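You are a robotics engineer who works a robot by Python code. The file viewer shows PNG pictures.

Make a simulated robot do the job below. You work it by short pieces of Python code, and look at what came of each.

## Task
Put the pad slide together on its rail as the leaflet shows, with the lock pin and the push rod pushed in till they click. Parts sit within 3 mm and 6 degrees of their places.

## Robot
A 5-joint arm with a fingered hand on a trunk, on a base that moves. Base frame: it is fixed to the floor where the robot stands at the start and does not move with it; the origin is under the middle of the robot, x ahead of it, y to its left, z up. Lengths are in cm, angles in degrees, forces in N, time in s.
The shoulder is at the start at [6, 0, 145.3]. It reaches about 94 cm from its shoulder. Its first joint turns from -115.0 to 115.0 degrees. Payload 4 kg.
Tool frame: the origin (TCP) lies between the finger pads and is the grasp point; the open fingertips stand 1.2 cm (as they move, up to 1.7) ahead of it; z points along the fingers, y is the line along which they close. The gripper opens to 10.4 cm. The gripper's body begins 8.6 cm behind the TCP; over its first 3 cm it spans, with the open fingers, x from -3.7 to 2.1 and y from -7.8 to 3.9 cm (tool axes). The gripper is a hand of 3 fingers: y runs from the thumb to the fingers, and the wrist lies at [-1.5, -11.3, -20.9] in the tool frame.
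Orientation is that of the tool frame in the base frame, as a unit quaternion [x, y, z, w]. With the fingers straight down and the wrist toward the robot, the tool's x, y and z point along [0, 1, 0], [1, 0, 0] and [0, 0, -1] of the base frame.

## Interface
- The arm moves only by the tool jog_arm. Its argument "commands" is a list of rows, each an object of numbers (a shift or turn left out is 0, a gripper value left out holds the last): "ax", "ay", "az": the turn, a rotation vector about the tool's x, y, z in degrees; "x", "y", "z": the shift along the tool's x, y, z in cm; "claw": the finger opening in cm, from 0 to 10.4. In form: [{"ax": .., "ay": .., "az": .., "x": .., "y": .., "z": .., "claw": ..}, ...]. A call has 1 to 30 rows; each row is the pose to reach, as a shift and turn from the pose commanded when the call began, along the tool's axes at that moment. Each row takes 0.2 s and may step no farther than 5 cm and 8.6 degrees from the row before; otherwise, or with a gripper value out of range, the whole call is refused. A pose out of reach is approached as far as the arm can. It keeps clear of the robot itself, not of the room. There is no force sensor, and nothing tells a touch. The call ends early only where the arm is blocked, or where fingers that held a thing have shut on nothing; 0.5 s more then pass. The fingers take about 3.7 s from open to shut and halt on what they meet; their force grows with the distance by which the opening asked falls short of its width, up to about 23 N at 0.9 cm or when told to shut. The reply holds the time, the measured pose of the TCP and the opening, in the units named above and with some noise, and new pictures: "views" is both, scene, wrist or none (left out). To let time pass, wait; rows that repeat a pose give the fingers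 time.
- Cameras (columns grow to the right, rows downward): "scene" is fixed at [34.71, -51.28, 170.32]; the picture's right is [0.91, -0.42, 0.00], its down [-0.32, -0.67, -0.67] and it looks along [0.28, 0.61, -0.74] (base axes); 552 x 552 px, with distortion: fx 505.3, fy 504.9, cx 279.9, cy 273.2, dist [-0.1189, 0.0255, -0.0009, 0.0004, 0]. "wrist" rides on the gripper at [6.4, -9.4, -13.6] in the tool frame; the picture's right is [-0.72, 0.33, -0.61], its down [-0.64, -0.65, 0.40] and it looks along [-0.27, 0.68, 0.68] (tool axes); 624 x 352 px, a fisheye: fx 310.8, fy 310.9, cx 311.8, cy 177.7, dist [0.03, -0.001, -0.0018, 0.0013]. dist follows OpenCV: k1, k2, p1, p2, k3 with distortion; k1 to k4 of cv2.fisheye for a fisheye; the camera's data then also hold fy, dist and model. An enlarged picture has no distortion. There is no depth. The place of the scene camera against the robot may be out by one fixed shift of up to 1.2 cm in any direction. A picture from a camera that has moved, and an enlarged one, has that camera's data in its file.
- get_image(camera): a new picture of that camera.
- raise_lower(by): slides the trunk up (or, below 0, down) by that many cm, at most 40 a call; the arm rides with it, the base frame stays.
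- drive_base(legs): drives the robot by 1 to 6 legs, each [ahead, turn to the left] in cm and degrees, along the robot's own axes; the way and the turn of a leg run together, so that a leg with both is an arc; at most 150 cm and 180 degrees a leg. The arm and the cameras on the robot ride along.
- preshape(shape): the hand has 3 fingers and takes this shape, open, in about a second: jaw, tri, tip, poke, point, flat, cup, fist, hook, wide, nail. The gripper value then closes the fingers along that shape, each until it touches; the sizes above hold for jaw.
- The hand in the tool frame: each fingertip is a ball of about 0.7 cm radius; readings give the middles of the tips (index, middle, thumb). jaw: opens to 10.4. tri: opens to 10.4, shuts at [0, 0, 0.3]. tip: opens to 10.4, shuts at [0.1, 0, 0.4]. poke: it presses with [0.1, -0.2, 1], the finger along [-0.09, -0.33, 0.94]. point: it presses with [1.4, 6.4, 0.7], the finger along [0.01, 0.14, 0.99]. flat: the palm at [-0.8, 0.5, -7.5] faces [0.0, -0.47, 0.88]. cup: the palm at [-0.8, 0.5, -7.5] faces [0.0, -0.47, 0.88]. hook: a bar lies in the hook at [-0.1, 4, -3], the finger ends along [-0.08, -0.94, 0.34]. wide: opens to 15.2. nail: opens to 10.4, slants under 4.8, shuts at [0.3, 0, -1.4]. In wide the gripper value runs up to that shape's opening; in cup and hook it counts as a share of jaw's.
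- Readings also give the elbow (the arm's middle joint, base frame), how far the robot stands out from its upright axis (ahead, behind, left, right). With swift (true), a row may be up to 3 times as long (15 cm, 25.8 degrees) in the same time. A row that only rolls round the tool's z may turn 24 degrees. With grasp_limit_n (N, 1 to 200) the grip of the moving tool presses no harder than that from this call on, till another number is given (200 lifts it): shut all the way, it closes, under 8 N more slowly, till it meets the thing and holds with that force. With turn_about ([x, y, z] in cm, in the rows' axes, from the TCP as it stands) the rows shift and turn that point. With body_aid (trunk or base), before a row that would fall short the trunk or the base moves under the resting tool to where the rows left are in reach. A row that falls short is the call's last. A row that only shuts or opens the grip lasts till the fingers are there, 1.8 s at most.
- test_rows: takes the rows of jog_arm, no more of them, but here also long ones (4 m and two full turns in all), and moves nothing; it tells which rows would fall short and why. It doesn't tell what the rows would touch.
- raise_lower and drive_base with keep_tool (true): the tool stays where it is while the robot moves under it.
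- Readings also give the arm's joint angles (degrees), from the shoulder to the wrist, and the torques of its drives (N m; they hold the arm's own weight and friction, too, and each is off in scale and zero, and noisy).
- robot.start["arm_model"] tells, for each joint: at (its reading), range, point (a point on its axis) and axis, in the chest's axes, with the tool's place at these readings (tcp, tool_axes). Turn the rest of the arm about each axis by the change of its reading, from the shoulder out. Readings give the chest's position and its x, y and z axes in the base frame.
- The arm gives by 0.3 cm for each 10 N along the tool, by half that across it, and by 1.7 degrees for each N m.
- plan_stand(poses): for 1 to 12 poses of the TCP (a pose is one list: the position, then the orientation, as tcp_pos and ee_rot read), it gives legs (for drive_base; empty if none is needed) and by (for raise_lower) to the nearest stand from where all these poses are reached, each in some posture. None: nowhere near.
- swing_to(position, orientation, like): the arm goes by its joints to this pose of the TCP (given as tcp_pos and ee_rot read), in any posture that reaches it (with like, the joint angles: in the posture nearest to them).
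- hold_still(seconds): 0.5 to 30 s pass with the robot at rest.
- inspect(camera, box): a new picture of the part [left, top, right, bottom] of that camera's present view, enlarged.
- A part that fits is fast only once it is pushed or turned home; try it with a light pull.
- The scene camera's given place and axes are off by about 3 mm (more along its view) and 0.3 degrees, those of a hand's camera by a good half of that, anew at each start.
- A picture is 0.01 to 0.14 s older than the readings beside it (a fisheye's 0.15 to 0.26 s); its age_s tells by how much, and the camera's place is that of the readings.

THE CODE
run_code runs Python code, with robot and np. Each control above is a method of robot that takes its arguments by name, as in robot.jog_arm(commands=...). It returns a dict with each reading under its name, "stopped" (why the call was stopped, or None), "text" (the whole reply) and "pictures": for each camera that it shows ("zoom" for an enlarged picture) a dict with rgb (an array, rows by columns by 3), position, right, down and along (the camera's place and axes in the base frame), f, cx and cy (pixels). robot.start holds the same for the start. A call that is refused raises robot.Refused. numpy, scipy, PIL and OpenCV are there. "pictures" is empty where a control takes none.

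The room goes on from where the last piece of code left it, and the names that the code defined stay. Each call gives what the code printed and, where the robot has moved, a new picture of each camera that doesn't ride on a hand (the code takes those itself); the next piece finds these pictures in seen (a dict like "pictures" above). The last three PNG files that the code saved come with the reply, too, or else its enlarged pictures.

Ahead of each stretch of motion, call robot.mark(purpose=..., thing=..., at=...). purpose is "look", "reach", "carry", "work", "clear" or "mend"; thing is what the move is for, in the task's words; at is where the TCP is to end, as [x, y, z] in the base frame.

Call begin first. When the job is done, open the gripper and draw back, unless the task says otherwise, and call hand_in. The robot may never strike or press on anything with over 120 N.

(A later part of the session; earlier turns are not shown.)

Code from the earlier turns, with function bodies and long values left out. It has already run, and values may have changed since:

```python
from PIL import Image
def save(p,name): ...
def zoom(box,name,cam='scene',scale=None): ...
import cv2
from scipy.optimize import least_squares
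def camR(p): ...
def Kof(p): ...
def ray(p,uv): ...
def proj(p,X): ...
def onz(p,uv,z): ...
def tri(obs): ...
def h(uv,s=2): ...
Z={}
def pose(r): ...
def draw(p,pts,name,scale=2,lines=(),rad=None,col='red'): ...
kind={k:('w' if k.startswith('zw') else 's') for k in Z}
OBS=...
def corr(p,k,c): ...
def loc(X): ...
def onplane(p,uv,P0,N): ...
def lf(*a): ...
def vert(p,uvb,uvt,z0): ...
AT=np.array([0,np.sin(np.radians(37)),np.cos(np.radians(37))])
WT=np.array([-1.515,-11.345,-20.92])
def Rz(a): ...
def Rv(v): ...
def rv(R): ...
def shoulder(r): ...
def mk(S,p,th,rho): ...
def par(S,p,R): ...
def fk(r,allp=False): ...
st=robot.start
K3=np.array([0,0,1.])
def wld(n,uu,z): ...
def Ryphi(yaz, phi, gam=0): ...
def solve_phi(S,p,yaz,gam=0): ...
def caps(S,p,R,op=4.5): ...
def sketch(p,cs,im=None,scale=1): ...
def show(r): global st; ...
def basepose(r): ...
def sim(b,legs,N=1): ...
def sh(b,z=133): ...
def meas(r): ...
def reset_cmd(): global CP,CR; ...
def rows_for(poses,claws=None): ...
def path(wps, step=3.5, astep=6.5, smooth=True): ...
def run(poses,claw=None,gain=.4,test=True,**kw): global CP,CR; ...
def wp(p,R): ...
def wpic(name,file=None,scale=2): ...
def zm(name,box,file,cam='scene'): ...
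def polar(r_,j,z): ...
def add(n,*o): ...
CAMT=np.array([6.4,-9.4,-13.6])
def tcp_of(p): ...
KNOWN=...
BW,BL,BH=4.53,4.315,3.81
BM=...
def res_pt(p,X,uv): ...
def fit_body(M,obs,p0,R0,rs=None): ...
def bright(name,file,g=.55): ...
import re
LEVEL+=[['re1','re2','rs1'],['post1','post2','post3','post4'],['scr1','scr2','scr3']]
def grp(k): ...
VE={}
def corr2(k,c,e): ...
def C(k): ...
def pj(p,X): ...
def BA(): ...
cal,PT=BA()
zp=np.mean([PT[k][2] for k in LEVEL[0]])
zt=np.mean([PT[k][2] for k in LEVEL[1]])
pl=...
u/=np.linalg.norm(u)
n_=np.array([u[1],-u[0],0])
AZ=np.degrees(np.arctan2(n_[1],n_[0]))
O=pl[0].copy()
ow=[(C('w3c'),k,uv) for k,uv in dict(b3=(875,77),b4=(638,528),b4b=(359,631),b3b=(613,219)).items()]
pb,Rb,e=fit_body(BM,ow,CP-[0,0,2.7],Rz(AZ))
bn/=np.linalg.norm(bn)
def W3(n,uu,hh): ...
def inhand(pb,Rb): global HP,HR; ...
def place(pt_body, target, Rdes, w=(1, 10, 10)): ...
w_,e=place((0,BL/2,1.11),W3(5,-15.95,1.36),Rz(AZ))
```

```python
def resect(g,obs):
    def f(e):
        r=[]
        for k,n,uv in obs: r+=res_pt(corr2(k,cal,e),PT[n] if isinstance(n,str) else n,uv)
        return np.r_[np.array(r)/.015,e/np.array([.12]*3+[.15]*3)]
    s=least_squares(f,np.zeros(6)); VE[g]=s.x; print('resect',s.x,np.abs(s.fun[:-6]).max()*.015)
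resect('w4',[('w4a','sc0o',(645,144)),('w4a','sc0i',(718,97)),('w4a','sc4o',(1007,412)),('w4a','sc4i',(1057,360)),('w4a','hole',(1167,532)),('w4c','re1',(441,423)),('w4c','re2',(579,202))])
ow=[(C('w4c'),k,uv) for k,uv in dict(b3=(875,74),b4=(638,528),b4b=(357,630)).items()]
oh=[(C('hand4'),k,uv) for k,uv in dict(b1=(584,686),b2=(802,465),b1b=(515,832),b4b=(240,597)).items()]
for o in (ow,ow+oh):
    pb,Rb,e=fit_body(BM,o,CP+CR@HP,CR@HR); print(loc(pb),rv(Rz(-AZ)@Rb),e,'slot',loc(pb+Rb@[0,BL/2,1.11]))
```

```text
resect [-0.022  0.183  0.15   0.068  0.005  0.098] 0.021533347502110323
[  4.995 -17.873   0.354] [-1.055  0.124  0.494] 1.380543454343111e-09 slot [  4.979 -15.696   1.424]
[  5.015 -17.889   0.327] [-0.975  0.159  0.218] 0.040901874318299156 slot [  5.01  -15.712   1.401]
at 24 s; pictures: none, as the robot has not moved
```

```python
inhand(pb,Rb)
def posew(w): return (w[0],mk(shoulder(st),*w))
ws=[place((0,BL/2,1.11),W3(5,uu,1.31),Rz(AZ))[0] for uu in (-15.55,-15.25,-14.9,-14.5,-14,-13.5,-13)]
robot.mark(purpose='work',thing='blue slide',at=ws[-1][0].tolist())
run([posew(w) for w in ws],gain=0)
zm('w5c',[190,170,350,330],'c.png','wrist');bright('w5c','c.png',.7);zm('hand5',[395,355,465,425],'b.png');bright('hand5','b.png',.7)
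```

```text
t 25.6 stopped None | tcp [ 81.49 -20.42  82.16] loc [  5.281 -15.534   2.719] open 4.13
  par [37.37 -5.93 11.46 -0.14 51.13] S [-47.171 -12.133  53.96 ] head -66.2 fk-meas [ 0.016 -0.099  0.008] [ 0.13   0.003 -0.101]
  tips [[0.56, 2.72, 0.45], [-1.06, 2.72, 0.45], [0.0, -2.87, 0.23]] q [-77.5, 76.0, 0.0, 98.1, 0.0, -31.5, -5.9] tq [-0.48, -18.21, 0.14, -1.42, 0.05, -0.84, -0.06]
  rows 7 err loc [ 0.012 -0.082  0.025] rot(tool) [-0.028 -0.109 -0.053]
at 26 s; pictures: scene, c.png, b.png
```

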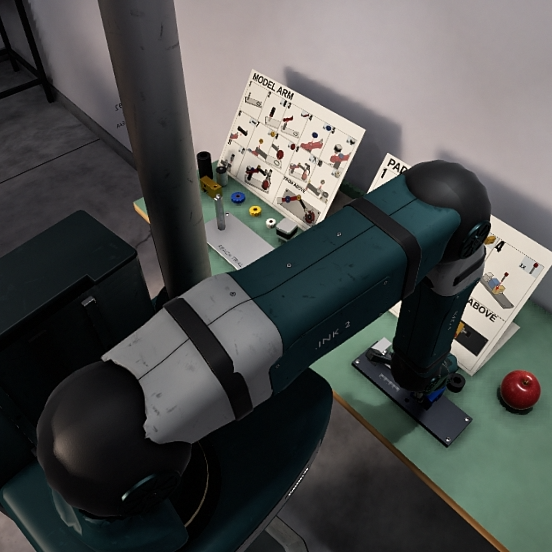

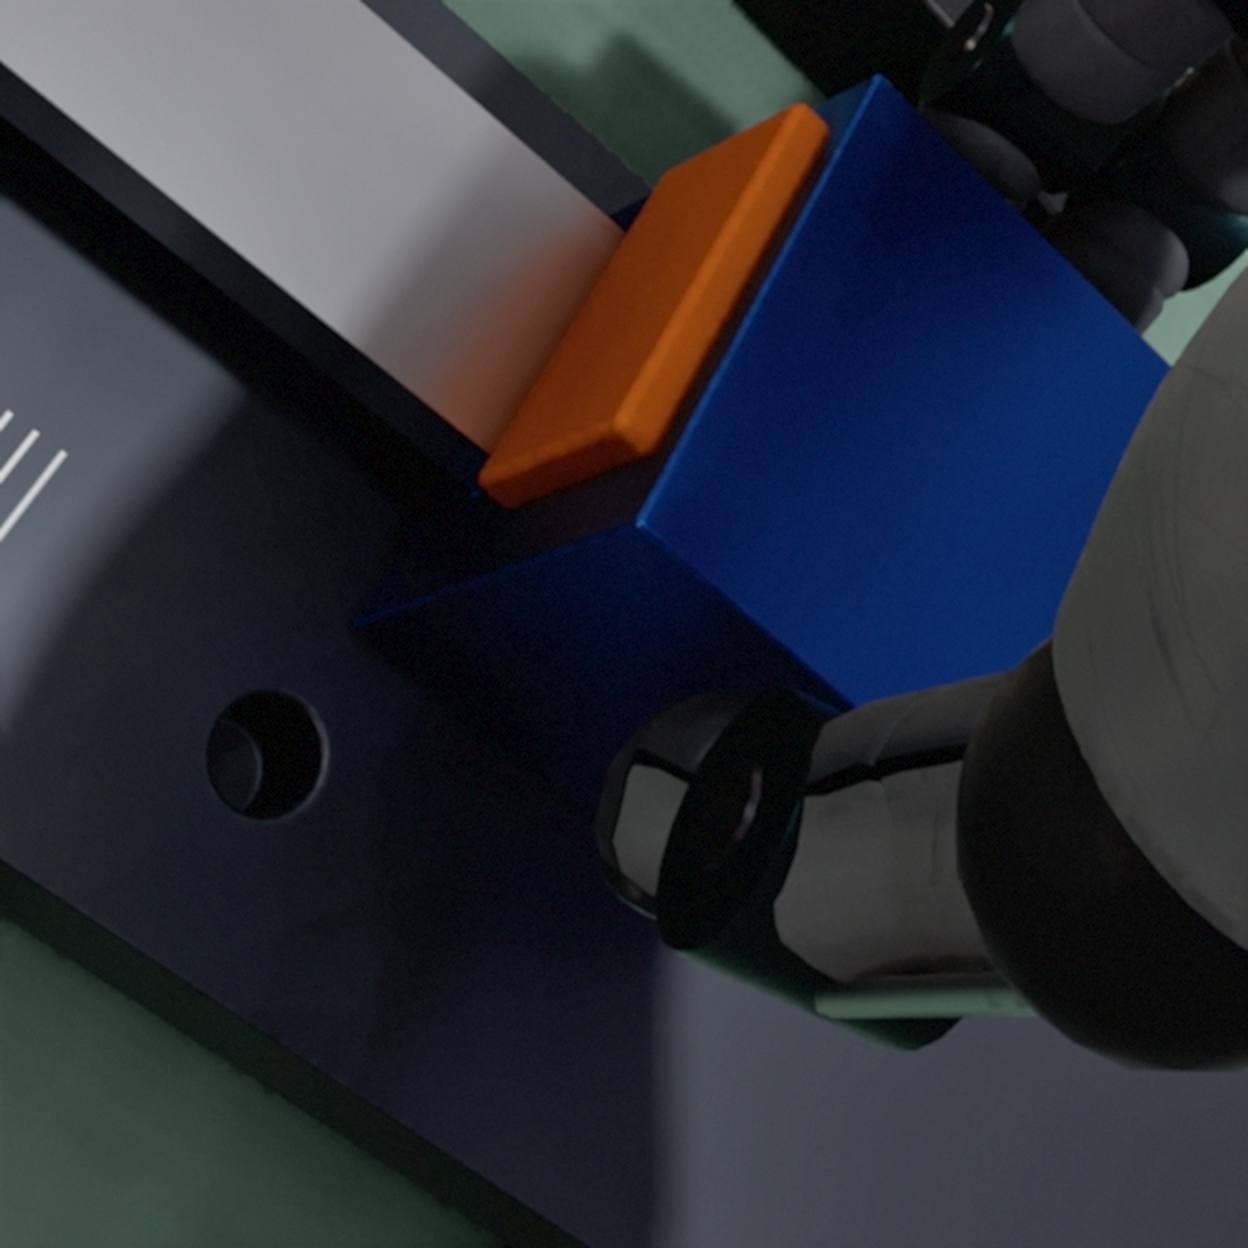

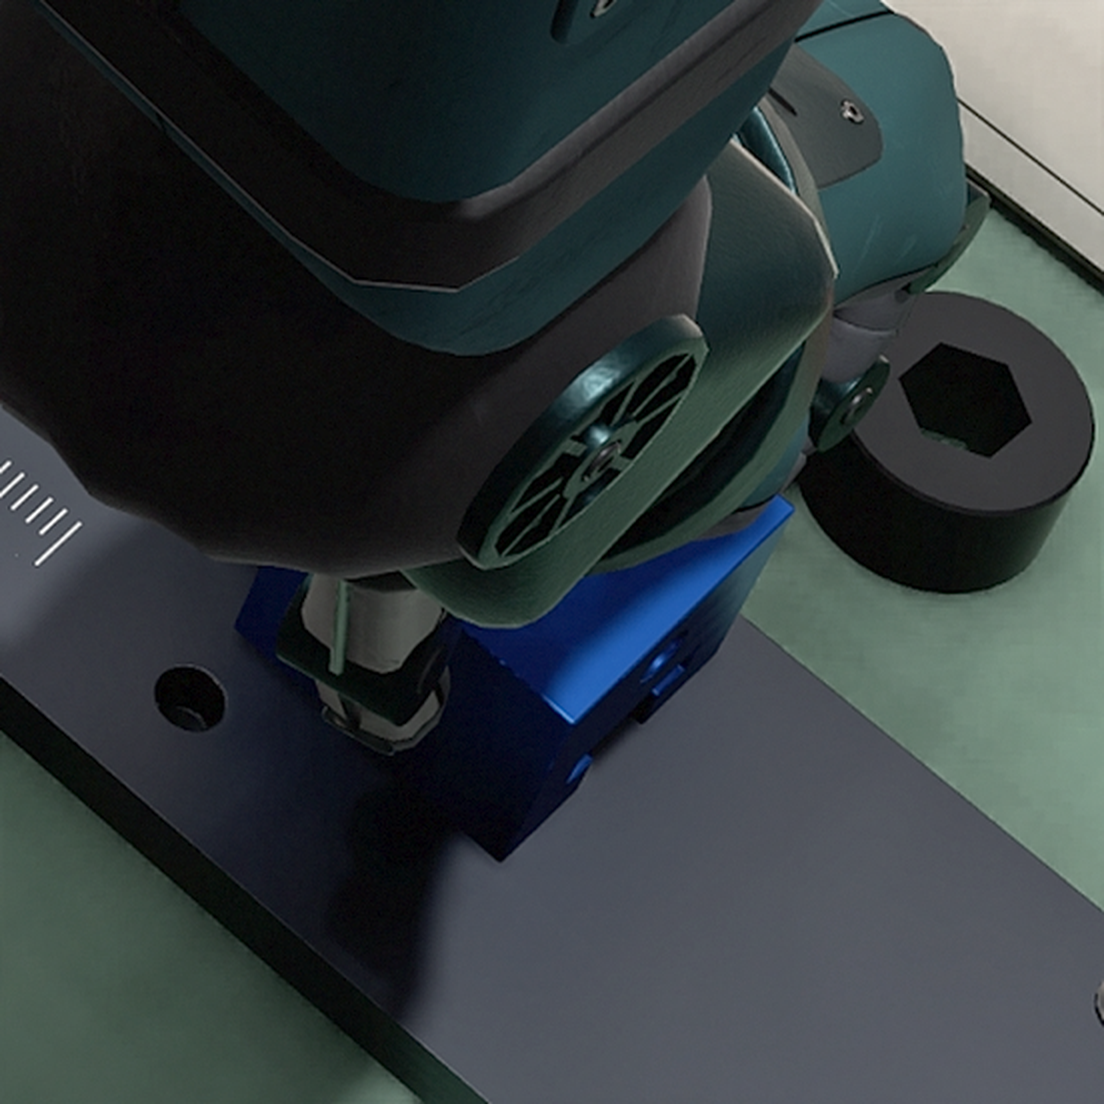

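```python
def slide_poses(dists,dirv,piv=(0,0,.35)):
    S=shoulder(st); y=CR[:,1]; yaz=np.degrees(np.arctan2(y[1],y[0])); gam=-np.degrees(np.arcsin(y[2])); F=CP+CR@np.array(piv); out=[]
    for d in dists:
        R=CR
        for _ in range(4): p=F+d*dirv-R@np.array(piv); R=solve_phi(S,p,yaz,gam)[1]
        out.append((p,R))
    return out
ps=slide_poses([.5,1.3,2.2,3.1,4,4.9,5.7,6.3,6.65],u)
robot.mark(purpose='work',thing='blue slide',at=ps[-1][0].tolist())
run(ps,gain=0,grasp_limit_n=8)
zm('w6c',[150,140,350,340],'c.png','wrist');bright('w6c','c.png',.7);zm('hand6',[365,340,435,410],'b.png');bright('hand6','b.png',.7)
```

```text
t 27.8 stopped None | tcp [ 79.63 -14.2   82.13] loc [ 5.247 -9.042  2.689] open 3.96
  par [37.16  2.32 17.85  0.17 51.11] S [-47.205 -12.144  53.969] head -66.2 fk-meas [-0.006  0.072  0.061] [-0.064 -0.071 -0.018]
  tips [[0.49, 2.7, 0.37], [-1.06, 2.63, 0.52], [0.02, -2.98, 0.28]] q [-84.2, 76.1, 0.0, 98.2, 0.0, -31.5, 2.4] tq [-1.08, -17.42, -0.09, -1.24, 0.06, -0.71, -0.03]
  rows 9 err loc [-0.014 -0.158  0.01 ] rot(tool) [ 0.045 -0.163 -0.069]
at 28 s; pictures: scene, c.png, b.png
```

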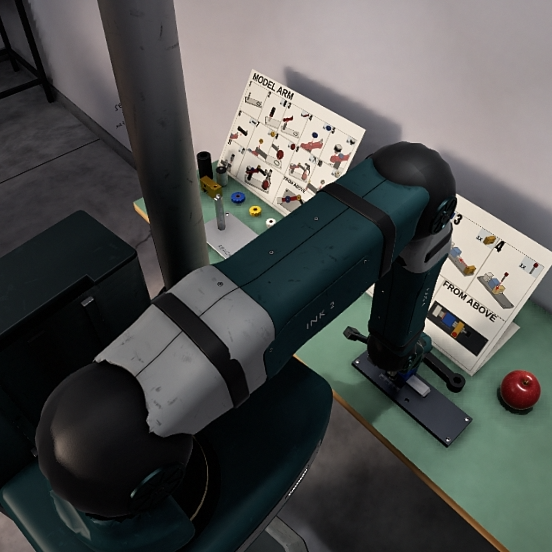

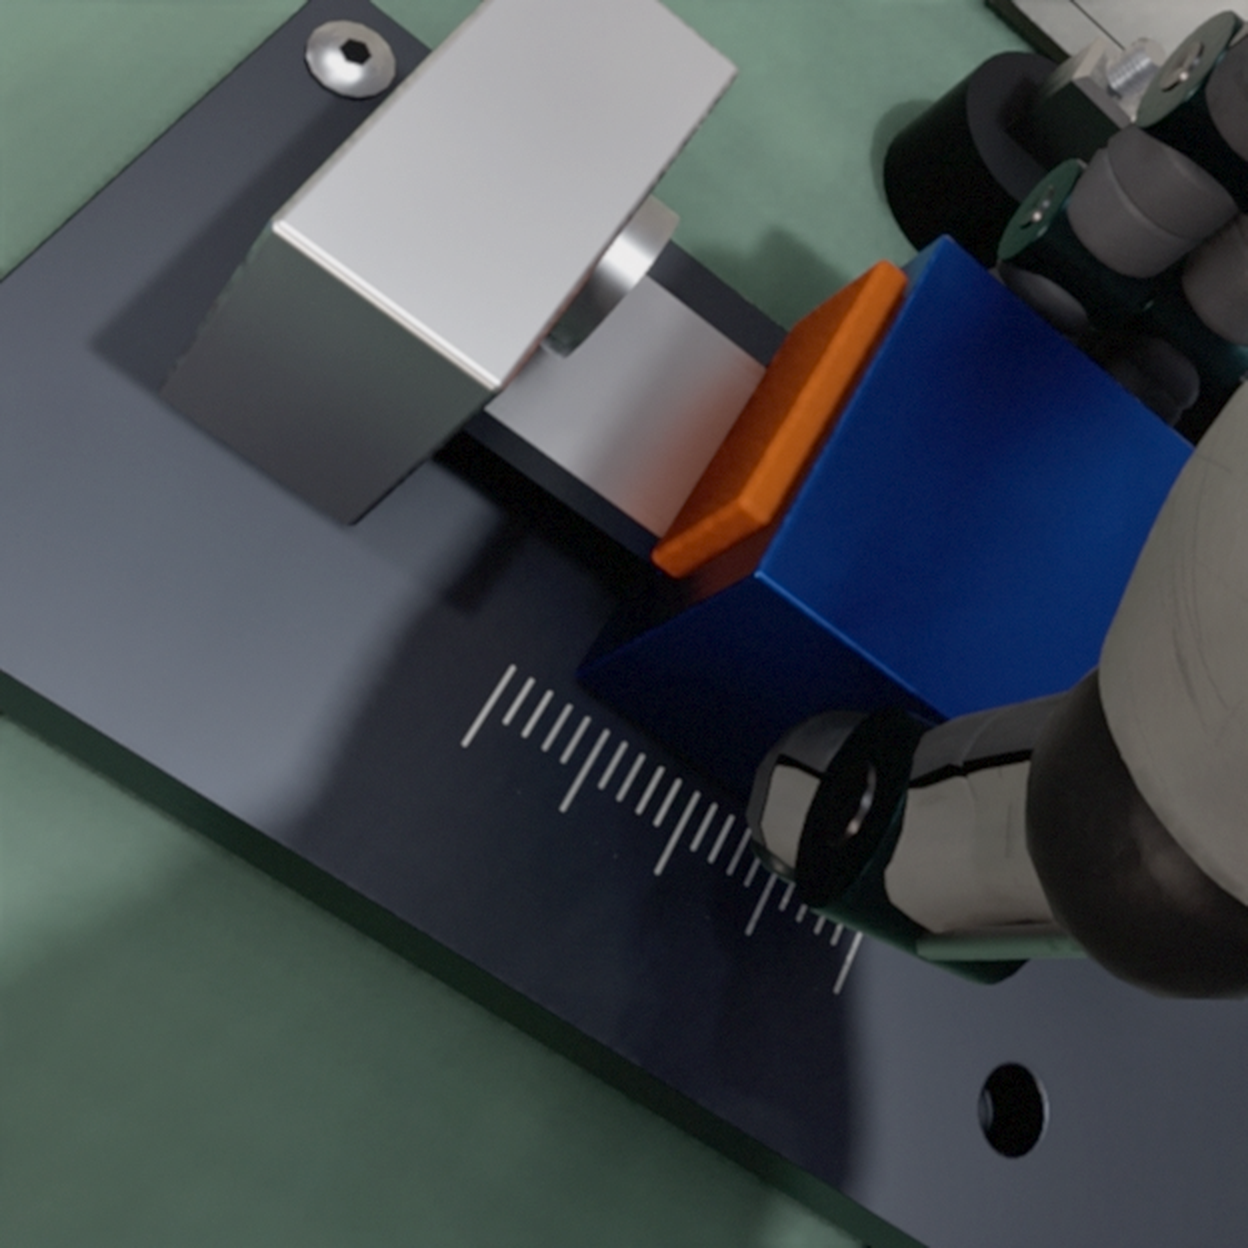

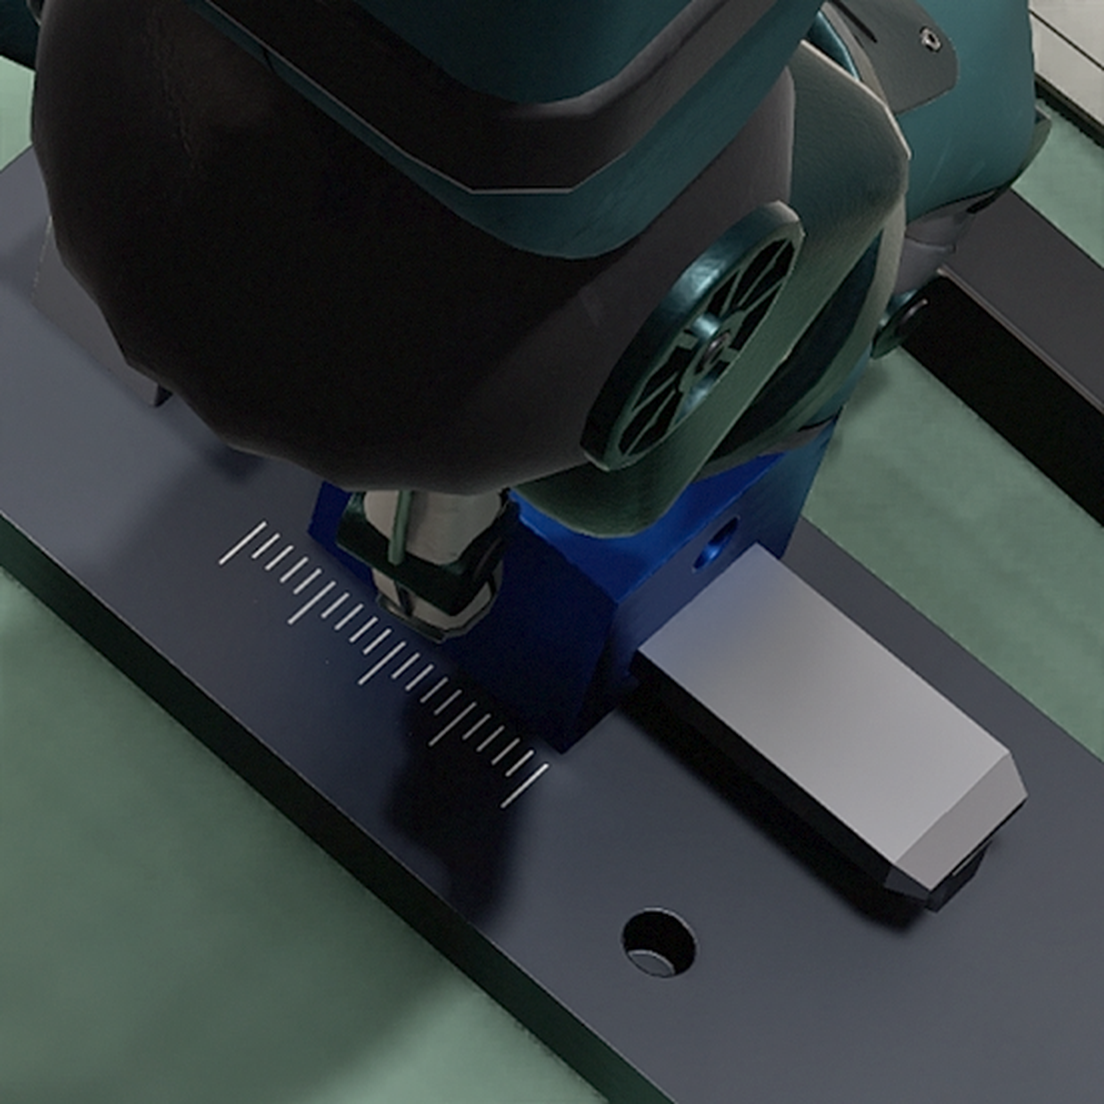

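```python
a=loc(onz(C('hand6'),h((307,534)),zp+.18)); b=loc(onz(C('hand6'),h((563,754)),zp+.18)); c=loc(onz(C('hand6'),h((616,603)),zp+4.0)); print(a,b,c)
# leaflet top view, rectified on the screws
src=np.float32([(89,405),(210,217),(992,790),(852,983)]); s4=loc(onz(C('railB'),h((733,942)),PT['scr1'][2]))
dst=np.float32([loc(PT['scr1'])[:2],loc(PT['scr2'])[:2],loc(PT['scr3'])[:2],s4[:2]]); print(dst)
H=cv2.getPerspectiveTransform(src,dst)
print('post',lf((314,285),(223,424)),'blue',lf((300,481),(392,342),(535,446),(441,586)),'yel',lf((443,694),(587,485),(665,543),(521,753)),'pin',lf((507,689)),'head',lf((670,706),(720,636),(772,677),(725,744)),'scale',lf((270,512),(286,486),(423,627),(440,601)),sep='\n')
```

```text
[ 2.704 -6.557  0.18 ] [  2.692 -10.895   0.18 ] [  2.674 -10.879   4.   ]
[[  0.929  -0.727]
 [  7.096  -0.718]
 [  7.111 -24.009]
 [  0.937 -24.026]]
post
[[ 7.277 -3.883]
 [ 2.751 -3.888]]
blue
[[  2.769  -6.31 ]
 [  7.281  -6.302]
 [  7.298 -10.648]
 [  2.787 -10.671]]
yel
[[  0.482 -12.202]
 [  7.279 -12.218]
 [  7.261 -14.541]
 [  0.487 -14.574]]
pin
[[  1.637 -13.416]]
head
[[  3.888 -16.848]
 [  6.152 -16.864]
 [  6.096 -18.411]
 [  3.953 -18.419]]
scale
[[  1.593  -6.112]
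 [  2.429  -6.086]
 [  1.606 -10.872]
 [  2.447 -10.858]]
at 28 s; pictures: none, as the robot has not moved
```

```python
yt=np.array([onz(C('yel'),h(x),zt+3.82) for x in [(328,427),(471,348),(801,589),(655,668)]]); print(loc(yt))
yl=(yt[0]-yt[3]+yt[1]-yt[2])/2; YAZ=np.degrees(np.arctan2(yl[1],yl[0])); print(YAZ,np.linalg.norm(yl))
# body frame: x from pin end to slot end, origin under the slot's middle
YT,YH=2.35,3.82; YA,YB=-4.54,2.27
YM={'y1':(YA,YT/2,YH),'y2':(YA,-YT/2,YH),'y3':(YB,-YT/2,YH),'y4':(YB,YT/2,YH),'yh':(-3.39,0,YH)}
for k in ['y1','y2','y3','y4']: YM[k+'b']=YM[k][:2]+(0,)
RY=Rz(YAZ); pY=yt.mean(0)-RY@[(YA+YB)/2,0,YH]; print(loc(pY),RY.T@(PT['yh']-pY))
def cyl(n,r): return (PT[n],r)
OBST={'mot':cyl('mot',1.6),'blk':cyl('blk',2.05),'hex':cyl('hex',1.1),'claw':cyl('claw',2.2),'nut':cyl('bluenut',2),'clawarm':(onz(C('yelw'),h((148,233)),89.3),1.6),'leg1':(onz(C('yelw'),h((420,650)),83.2)+[0,0,1],1.2),'leg2':(onz(C('yelw'),h((400,440)),83.2)+[0,0,1],1.2)}
for k in OBST: print(k,loc(OBST[k][0]))
def clear(cs,OB=None):
    out={}
    for k,(T,r) in (OB or OBST).items():
        best=(99,0)
        for i,(A,B,rr) in enumerate(cs):
            X=A+(B-A)*np.linspace(0,1,20)[:,None]; d=np.hypot(np.maximum(np.linalg.norm(X[:,:2]-T[:2],axis=1)-r,0),np.maximum(X[:,2]-T[2],0)).min()-rr
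            best=min(best,(round(float(d),1),i))
        out[k]=best
    return out
def capsx(S,p,R,op):
    T=lambda *v:p+R@np.array(v,float); o=op/2+.75
    return caps(S,p,R,op)+[(T(0,-7,-14),T(6.4,-10,-14.5),1.2),(T(.6,o+1.4,-1.3),T(-1.1,o+1.4,-1.3),.85),(T(.8,o+2.3,-4),T(-1.3,o+2.3,-4),.95)]
for gx in (-2.9,-2.5):
  for phi in (18,21,24):
    Rg=Ryphi(YAZ-90,phi); F=pY+RY@[gx,0,2.75]; pg=F-Rg@[0,0,.3]
    dR=Rz(AZ-YAZ); pE=W3(5,-15.2,.19); p2=pE+dR@(pg-pY); R2=dR@Rg
    a1=(Rg@AT)[:2];a2=(R2@AT)[:2];w1=(pg+Rg@WT)[:2];w2=(p2+R2@WT)[:2]; t=np.linalg.solve(np.array([a1,-a2]).T,w2-w1); S3=np.r_[w1+a1*t[0],133.4]
    print(gx,phi,loc(S3),np.round(par(S3,pg,Rg),1),np.round(par(S3,p2,R2),1)); print('   ',clear(capsx(S3,pg,Rg,3.4)))
```

```text
[[10.45  68.283  2.636]
 [12.815 68.417  2.636]
 [13.002 61.576  2.636]
 [10.663 61.522  2.636]]
108.03487680169617 6.803641939466305
[11.699 66.084 -1.184] [-3.34  -0.026  3.832]
mot [16.457 65.96   4.576]
blk [14.969 71.966  6.804]
hex [ 4.522 50.486 11.034]
claw [ 1.558 65.809 10.86 ]
nut [15.479 57.504  0.411]
clawarm [ 2.15  72.219  9.859]
leg1 [ 1.681 61.316  4.759]
leg2 [ 5.997 68.476  4.759]
-2.9 18 [-25.245  43.322  53.959] [40.6 28.4 40.3  0.  43.3] [ 40.6  28.4 -51.4  -0.   59.8]
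    {'mot': (0.3, 11), 'blk': (5.3, 7), 'hex': (3.1, 2), 'claw': (3.9, 9), 'nut': (2.1, 8), 'clawarm': (7.1, 9), 'leg1': (4.6, 4), 'leg2': (4.1, 4)}
-2.9 21 [-27.487  39.394  53.959] [41.8 32.5 43.5  0.  45.8] [ 41.8  32.5 -48.2  -0.   57.5]
    {'mot': (0.3, 11), 'blk': (5.3, 7), 'hex': (2.4, 2), 'claw': (4.0, 9), 'nut': (2.1, 8), 'clawarm': (7.7, 9), 'leg1': (4.6, 4), 'leg2': (4.1, 4)}
-2.9 24 [-29.177  35.537  53.959] [43.1 36.5 46.4 -0.  48.2] [ 43.1  36.5 -45.3   0.   55.2]
    {'mot': (0.4, 11), 'blk': (5.3, 7), 'hex': (1.7, 2), 'claw': (4.0, 9), 'nut': (2.1, 8), 'clawarm': (8.3, 9), 'leg1': (4.6, 4), 'leg2': (4.1, 4)}
-2.5 18 [-25.047  43.815  53.959] [40.6 28.4 40.3  0.  43.1] [ 40.6  28.4 -51.4  -0.   60.3]
    {'mot': (-0.1, 11), 'blk': (4.9, 7), 'hex': (3.5, 2), 'claw': (3.9, 9), 'nut': (2.5, 8), 'clawarm': (6.8, 9), 'leg1': (4.6, 4), 'leg2': (3.8, 4)}
-2.5 21 [-27.32   39.885  53.959] [41.8 32.5 43.5 -0.  45.7] [ 41.8  32.5 -48.2  -0.   57.9]
    {'mot': (-0.0, 11), 'blk': (4.9, 7), 'hex': (2.8, 2), 'claw': (4.0, 9), 'nut': (2.4, 8), 'clawarm': (7.4, 9), 'leg1': (4.6, 4), 'leg2': (3.8, 4)}
-2.5 24 [-29.039  36.023  53.959] [43.1 36.5 46.4  0.  48.1] [ 43.1  36.5 -45.3   0.   55.6]
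    {'mot': (0.1, 11), 'blk': (4.9, 7), 'hex': (2.0, 2), 'claw': (4.0, 9), 'nut': (2.4, 8), 'clawarm': (8.0, 9), 'leg1': (4.6, 4), 'leg2': (3.8, 4)}
at 28 s; pictures: none, as the robot has not moved
```

```python
ps=slide_poses([.28],u)
robot.mark(purpose='work',thing='blue slide',at=ps[-1][0].tolist())
run(ps,gain=0)
GX=-3.05
Rg=Ryphi(YAZ-90,21); F=pY+RY@[GX,0,2.85]; pg=F-Rg@[0,0,.3]
dR=Rz(AZ-YAZ); pE=W3(5,-15.2,.19); p2=pE+dR@(pg-pY); R2=dR@Rg
a1=(Rg@AT)[:2];a2=(R2@AT)[:2];w1=(pg+Rg@WT)[:2];w2=(p2+R2@WT)[:2]; t=np.linalg.solve(np.array([a1,-a2]).T,w2-w1); S3=np.r_[w1+a1*t[0],133.4]
h3=AZ-45; bT=np.r_[S3[:2]-6*np.array([np.cos(np.radians(h3)),np.sin(np.radians(h3))]),h3]; b0=basepose(st)
x0=np.array([-8,-32,-36,0,-9,70.])
s=least_squares(lambda x:np.r_[100*(sim(b0,x.reshape(-1,2))[-1]-bT),(x-x0)*np.tile([.3,.3],3)],x0); legs=s.x.reshape(-1,2); print(loc(S3),legs)
ph_=pg+[0,0,15]; Q=Rz(b0[2]-h3); pnow=np.r_[b0[:2],0]+Q@(ph_-np.r_[bT[:2],0]); Rnow=Q@Rg; print(loc(pnow))
for b in sim(b0,legs,4): print(loc(np.r_[b[:2],0])[:2],round(b[2]-AZ),loc(np.r_[b[:2],0]+Rz(b[2]-b0[2])@(pnow-np.r_[b0[:2],0])),round(np.hypot(b[0]-47.75,b[1]-61.75),1))
robot.mark(purpose='clear',thing='blue slide',at=pnow.tolist())
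ps=path([wp(CP+[0,0,8],CR),wp(pnow,Rnow)],step=3)
run([(CP,CR)]+ps,claw=[5.6]+[5.6]*4+[3.4]*(len(ps)-4),grasp_limit_n=20)
robot.mark(purpose='reach',thing='yellow block',at=pg.tolist())
r=show(robot.drive_base(legs=legs.round(2).tolist())); reset_cmd()
wpic('w7','a.png'); zm('b7',[355,330,435,410],'b.png')
```

```text
t 28.2 stopped None | tcp [ 79.66 -13.77  82.18] loc [ 5.396 -8.638  2.739] open 3.96
  par [37.57  2.86 18.42 -0.23 51.13] S [-47.193 -12.137  53.97 ] head -66.2 fk-meas [-0.036 -0.04   0.022] [0.149 0.017 0.061]
  tips [[0.49, 2.7, 0.37], [-1.06, 2.63, 0.52], [0.02, -2.98, 0.28]] q [-84.5, 76.2, 0.0, 98.2, 0.0, -32.0, 2.8] tq [-0.85, -17.17, 0.05, -1.2, 0.03, -0.76, 0.01]
  rows 1 err loc [ 0.118 -0.062  0.048] rot(tool) [-0.345 -0.075 -0.059]
[-27.549  39.21   53.959] [[ -8.437 -33.172]
 [-37.219  -0.153]
 [ -8.561  70.868]]
[ -1.546 -17.303  16.946]
[-48.093  -4.084] -91 [ -3.757 -21.779  16.946] 88.7
[-47.91   -1.984] -99 [ -6.59  -25.89   16.946] 86.7
[-47.426   0.067] -107 [ -9.986 -29.548  16.946] 84.7
[-46.651   2.027] -116 [-13.874 -32.679  16.946] 82.7
[-42.612  10.408] -116 [ -9.857 -24.319  16.946] 73.4
[-38.566  18.788] -116 [ -5.835 -15.962  16.946] 64.2
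[-34.515  27.164] -116 [-1.807 -7.607 16.946] 54.9
[-30.458  35.538] -116 [ 2.227  0.745 16.946] 45.7
[-29.834  37.576] -98 [11.888 14.38  16.946] 43.7
[-29.861  39.708] -80 [16.942 30.308 16.946] 42.0
[-30.535  41.731] -63 [16.909 47.02  16.946] 40.9
[-31.792  43.452] -45 [11.792 62.928 16.946] 40.4
t 31.5 stopped None | tcp [ 75.35 -23.99  96.39] loc [ -1.616 -17.231  16.949] open 3.25
  par [41.81 32.66  6.05 -0.11 36.44] S [-47.193 -12.137  53.959] head -66.2 fk-meas [-0.002 -0.013  0.046] [-0.021  0.006  0.137]
  tips [[0.67, 2.39, 0.38], [-1.07, 2.4, 0.35], [0.01, -2.54, 0.38]] q [-72.2, 52.7, 0.0, 129.4, 0.0, -43.9, 32.5] tq [-0.25, -13.85, -0.22, -0.72, 0.0, -0.66, -0.14]
  rows 11 err loc [-0.071  0.069 -0.012] rot(tool) [ 0.01   0.025 -0.045]
t 38.5 stopped None | tcp [65.71 56.95 96.53] loc [11.915 63.15  17.089] open 3.32
  par [41.85 32.73 43.4  -0.18 36.42] S [-27.477  39.546  53.979] head -28.87 fk-meas [ 0.032 -0.08  -0.023] [-0.043  0.029  0.117]
  tips [[0.67, 2.39, 0.38], [-1.07, 2.4, 0.35], [0.01, -2.54, 0.38]] q [-72.1, 52.6, 0.0, 129.4, 0.0, -43.8, 32.5] tq [-0.42, -13.89, -0.08, -0.72, 0.01, -0.69, -0.12]
at 38 s; pictures: scene, a.png, b.png
```

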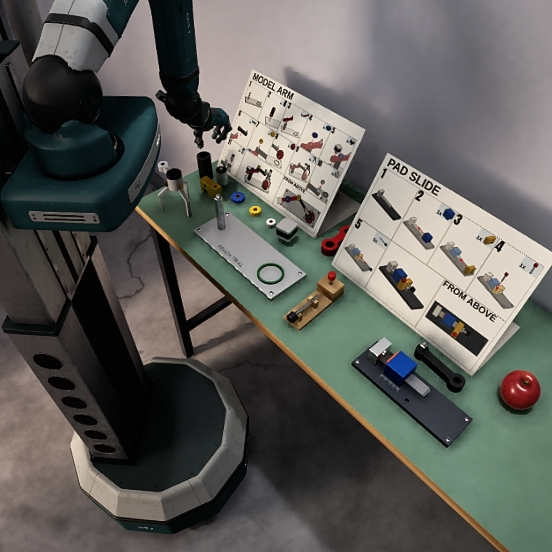

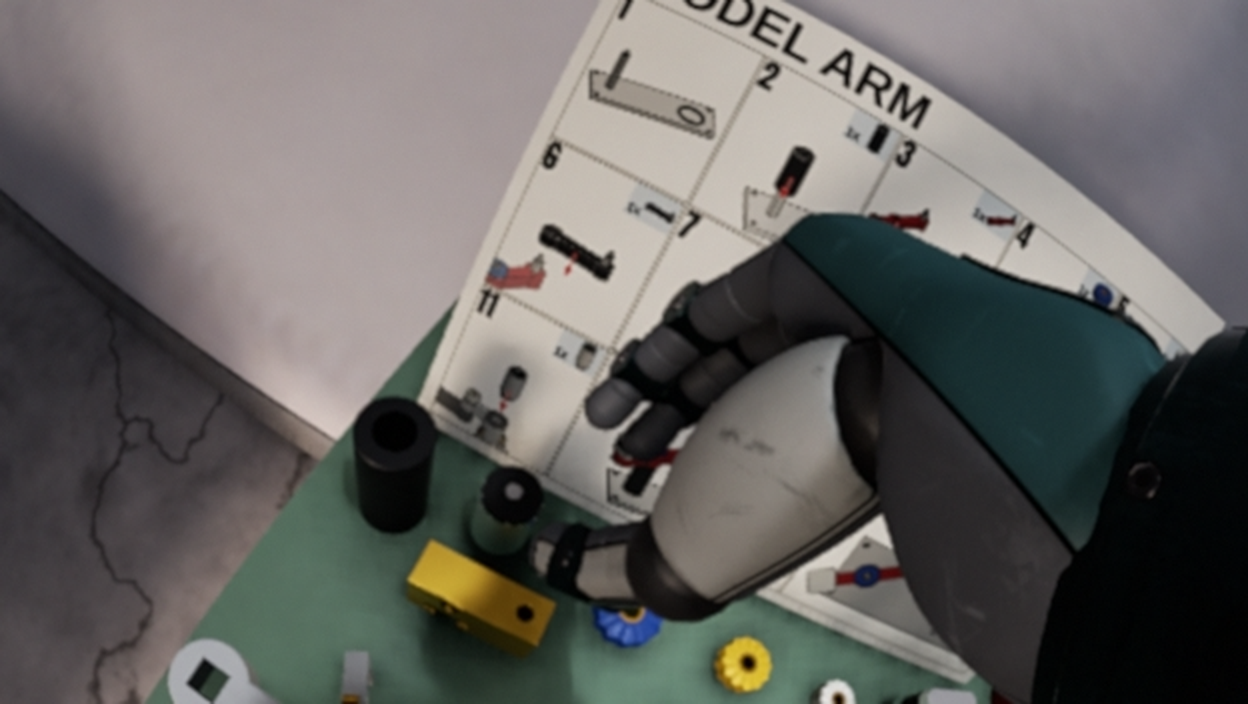

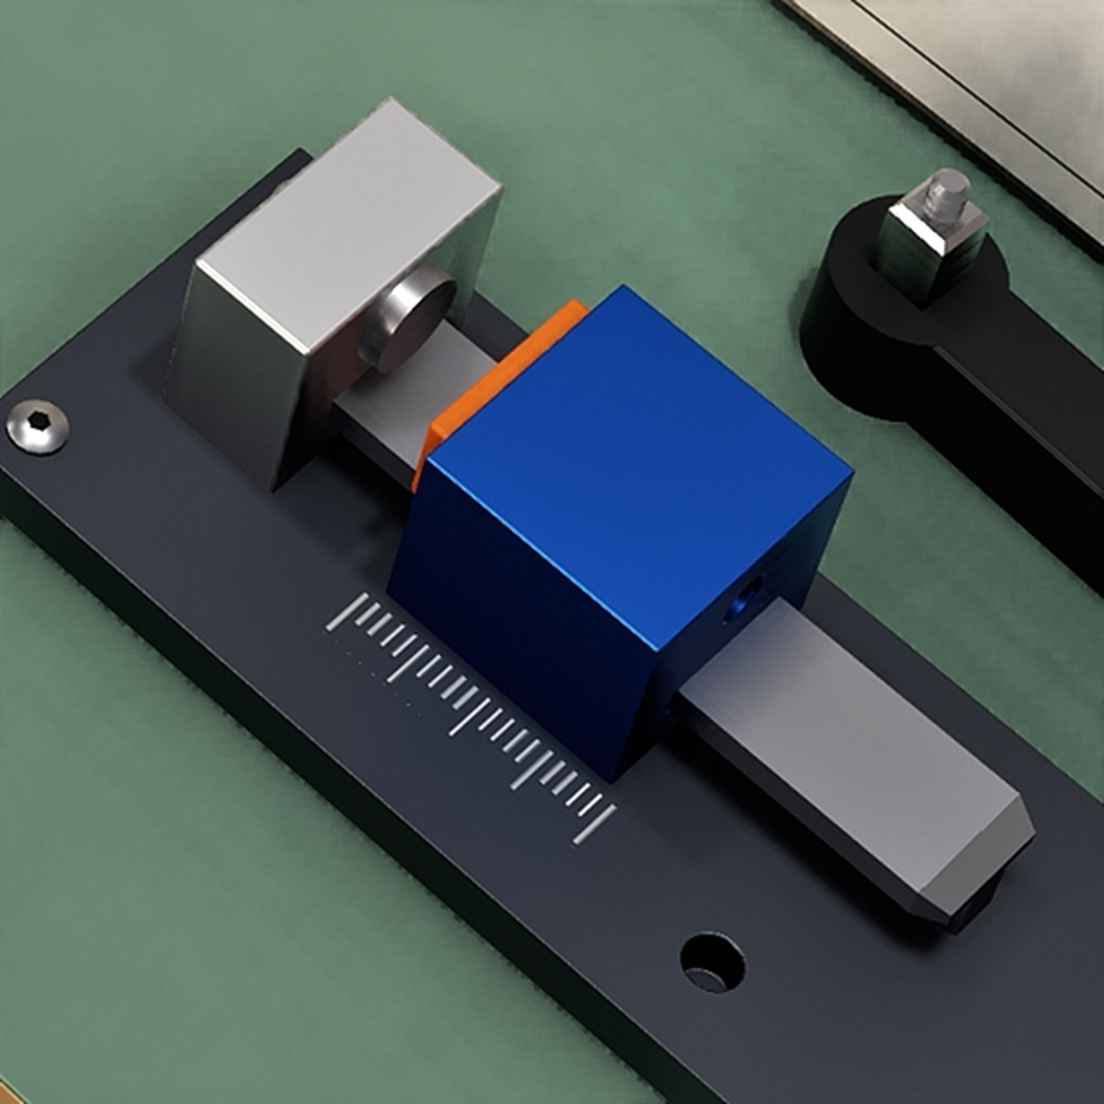

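```python
print(loc([onz(C('b7'),h(x),zp+3.99) for x in [(427,459),(624,284),(854,471),(657,651)]]))
zm('w7a',[170,190,340,345],'a.png','wrist'); zm('hand7',[150,85,260,205],'b.png')
```

```text
[[  2.644  -6.264   3.99 ]
 [  7.208  -6.236   3.99 ]
 [  7.189 -10.56    3.99 ]
 [  2.658 -10.554   3.99 ]]
at 38 s; pictures: a.png, b.png
```

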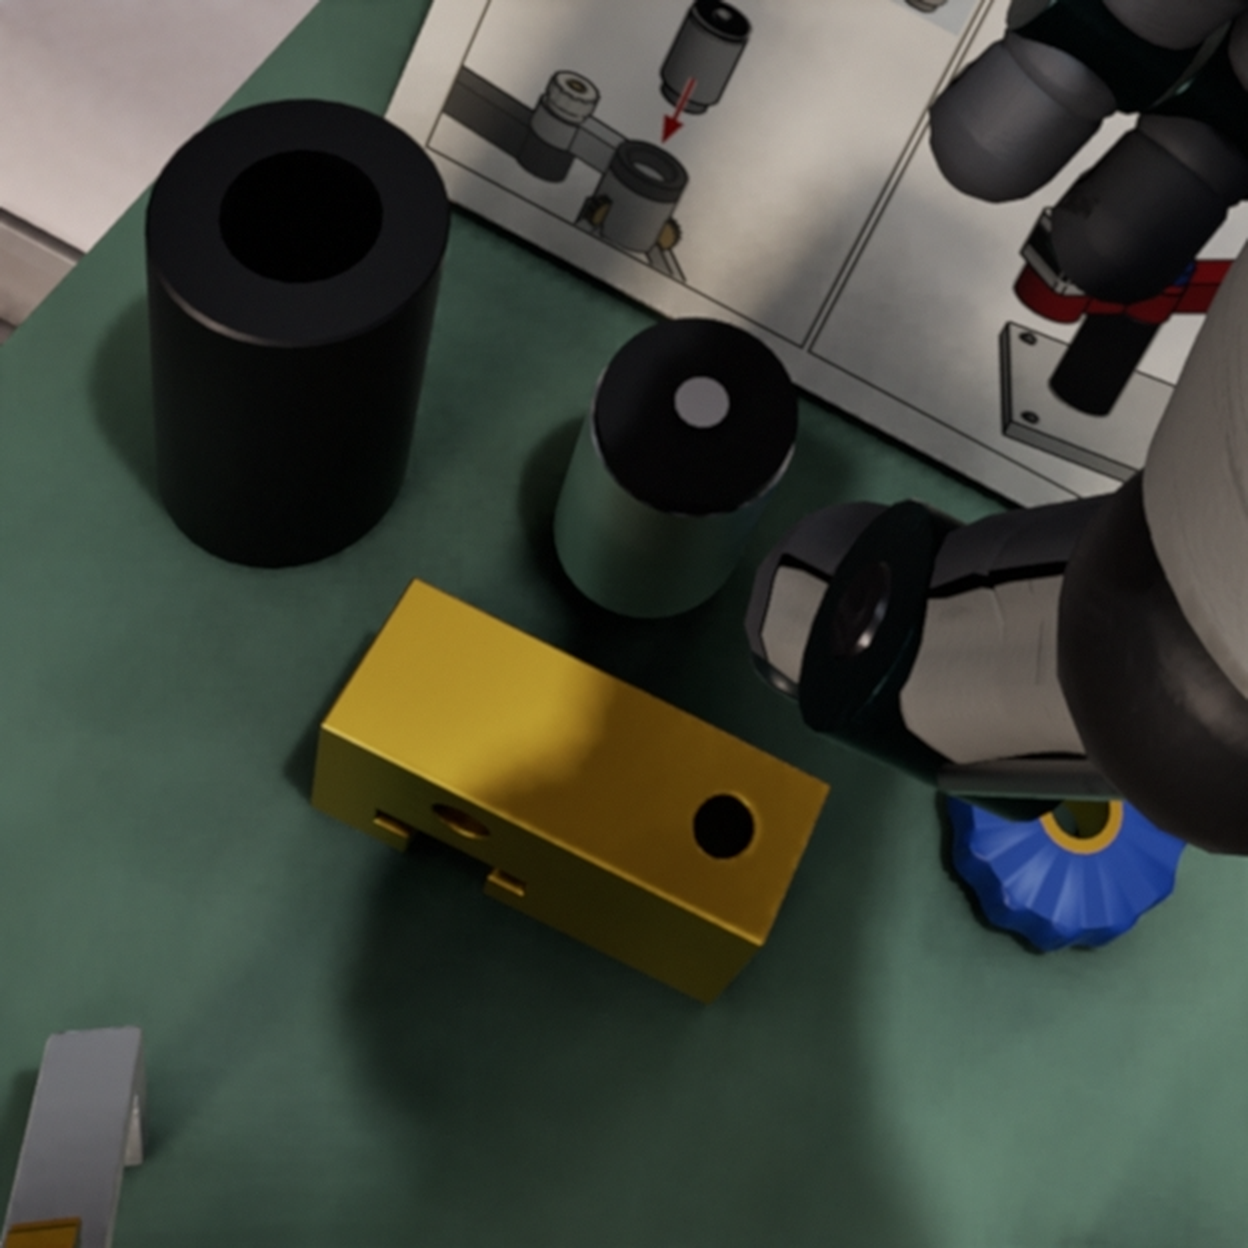

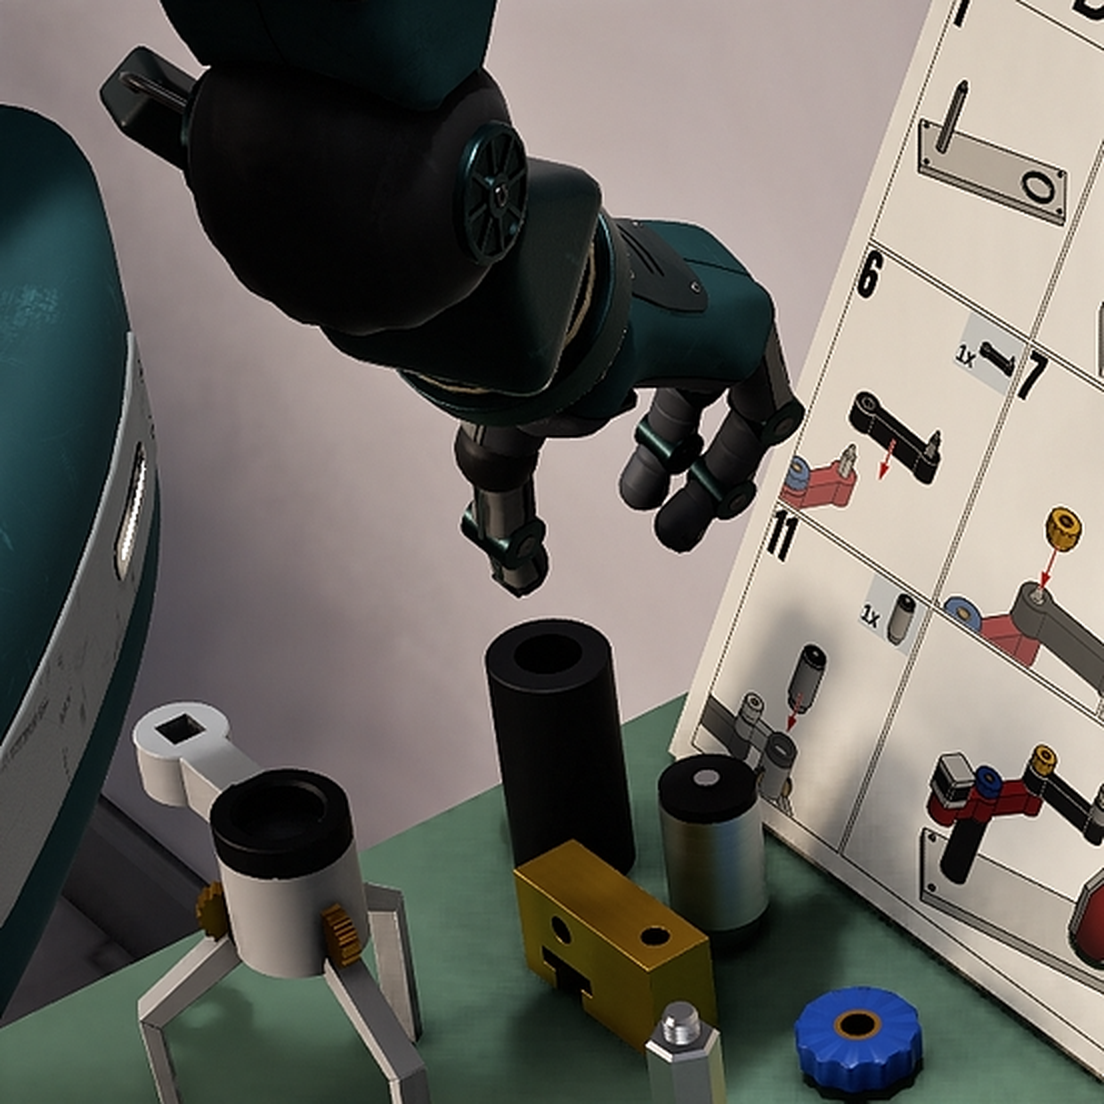

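```python
add('y1',('w7a',(763,944)));add('y2',('w7a',(830,788)));add('y3',('w7a',(415,578)));add('y4',('w7a',(322,725)),('yel',(328,427)));add('yh',('w7a',(724,826)))
add('y4b',('w7a',(311,802)),('yel',(360,659)));add('y1b',('w7a',(709,1004)),('zw2',(636,676)))
add('mot',('w7a',(702,401)));add('blk',('w7a',(301,216)))
LEVEL[1]+=['y4b','y1b']; LEVEL[2]+=['y4','yh']
for k,n,uv in [('w4a','sc0o',(645,144)),('w4a','sc0i',(718,97)),('w4a','sc4o',(1007,412)),('w4a','sc4i',(1057,360)),('w4a','hole',(1167,532)),('w4c','re1',(441,423)),('w4c','re2',(579,202))]: add(n,(k,uv))
def reframe():
    global zp,zt,u,n_,AZ,O
    zp=np.mean([PT[k][2] for k in LEVEL[0]]); zt=np.mean([PT[k][2] for k in LEVEL[1]])
    pl=[onz(C('railA'),h((97,434)),zp),onz(C('railA'),h((438,149)),zp),onz(C('railB'),h((1058,679)),zp),onz(C('railB'),h((734,1030)),zp)]
    u=((pl[0]-pl[3])+(pl[1]-pl[2])); u/=np.linalg.norm(u); n_=np.array([u[1],-u[0],0]); AZ=np.degrees(np.arctan2(n_[1],n_[0])); O=pl[0].copy(); print(zp,zt,O,AZ)
cal,PT=BA(); reframe()
for n in ['re1','re2','hole','y1','y2','y3','y4','yh','mot','hex']: print(n,loc(PT[n]))
oy=[(C(k),n,uv) for n in YM if n in OBS for k,uv in OBS[n] if k!='zw2']
pY,RY,e=fit_body(YM,oy,pY,RY); print(loc(pY),rv(RY),e); YAZ=rv(RY)[2]; RY=Rz(YAZ)
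def true_tcp(g): P,R=tcp_of(Z[g]); e=VE[g]; return Z[g]['position']+e[:3]-Rv(e[3:])@R@CAMT,Rv(e[3:])@R
Pt,Rt=true_tcp('w7'); print(loc(Pt),loc(CP),rv(Rt@CR.T))
dd=.6*(CP-Pt); S=shoulder(st); F=pY+RY@[GX,0,2.85]+dd; Rg=CR
for _ in range(3): pg=F-Rg@[0,-.08,.35]; ph,Rg=solve_phi(S,pg,YAZ-90)
print(ph,loc(pg),clear(capsx(S,pg,Rg,3.3)))
dR=Rz(AZ-YAZ); print('at rail',par(S,W3(5,-15.2,.19)+dR@(pg-pY),dR@Rg))
robot.mark(purpose='reach',thing='yellow block',at=pg.tolist())
run(path([wp(pg+[0,0,3],Rg)],step=3))
wpic('w8','a.png'); zm('hand8',[150,120,260,230],'b.png'); zm('w8a',[190,150,370,330],'c.png','wrist')
```

```text
cost 41.06707494496572 427 c [-0.281 -0.171 -1.341  0.045 -0.101 -0.153 -0.004  0.006  0.049 -0.091  0.029 -0.063]
{'w0': array([-0.055, -0.014,  0.067, -0.08 ,  0.008,  0.06 ]), 'w1': array([ 0.034, -0.05 , -0.061, -0.044, -0.041,  0.078]), 'w3': array([ 0.017, -0.074, -0.143, -0.057,  0.028, -0.114]), 'w4': array([-0.008,  0.134,  0.083,  0.039, -0.008,  0.076]), 'w7': array([-0.005, -0.014, -0.009,  0.023,  0.085, -0.127])}
79.38425387645644 78.20730006871395 [72.069 -7.015 79.384] 16.27433053512354
re1 [  3.805 -14.975   1.613]
re2 [  6.197 -14.963   1.611]
hole [  1.617 -13.382  -0.004]
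y1 [10.689 61.635  2.65 ]
y2 [13.011 61.697  2.653]
y3 [12.827 68.548  2.655]
y4 [10.484 68.475  2.63 ]
yh [11.828 62.857  2.663]
mot [16.493 66.116  4.576]
hex [ 4.517 50.565 11.059]
[11.724 66.242 -1.164] [  0.133  -0.209 108.003] 0.03709345738787532
[11.712 63.398 17.147] [11.824 63.158 17.109] [-0.137 -0.034  0.042]
20.545344906690957 [11.967 62.929  1.991] {'mot': (0.5, 11), 'blk': (5.5, 7), 'hex': (2.5, 2), 'claw': (4.1, 9), 'nut': (1.9, 8), 'clawarm': (7.8, 9), 'leg1': (4.9, 4), 'leg2': (4.4, 4)}
at rail (np.float64(41.59636638900411), np.float64(32.06632525187311), np.float64(-48.548254438363344), np.float64(-0.13600702099697737), np.float64(57.56706916143951))
t 40.2 stopped None | tcp [66.09 56.76 84.5 ] loc [12.133 62.895  5.116] open 3.32
  par [41.69 31.95 42.78  0.13 43.74] S [-27.546  39.524  54.036] head -28.94 fk-meas [-0.041 -0.158 -0.015] [-0.09  -0.097 -0.073]
  tips [[0.67, 2.39, 0.38], [-1.07, 2.4, 0.35], [0.01, -2.54, 0.38]] q [-71.7, 74.1, 0.0, 114.9, 0.0, -50.7, 31.9] tq [0.02, -16.01, -0.1, 0.35, 0.02, -0.81, -0.15]
  rows 6 err loc [ 0.141 -0.076  0.091] rot(tool) [-0.145  0.065  0.148]
at 40 s; pictures: scene, a.png, b.png, c.png
```

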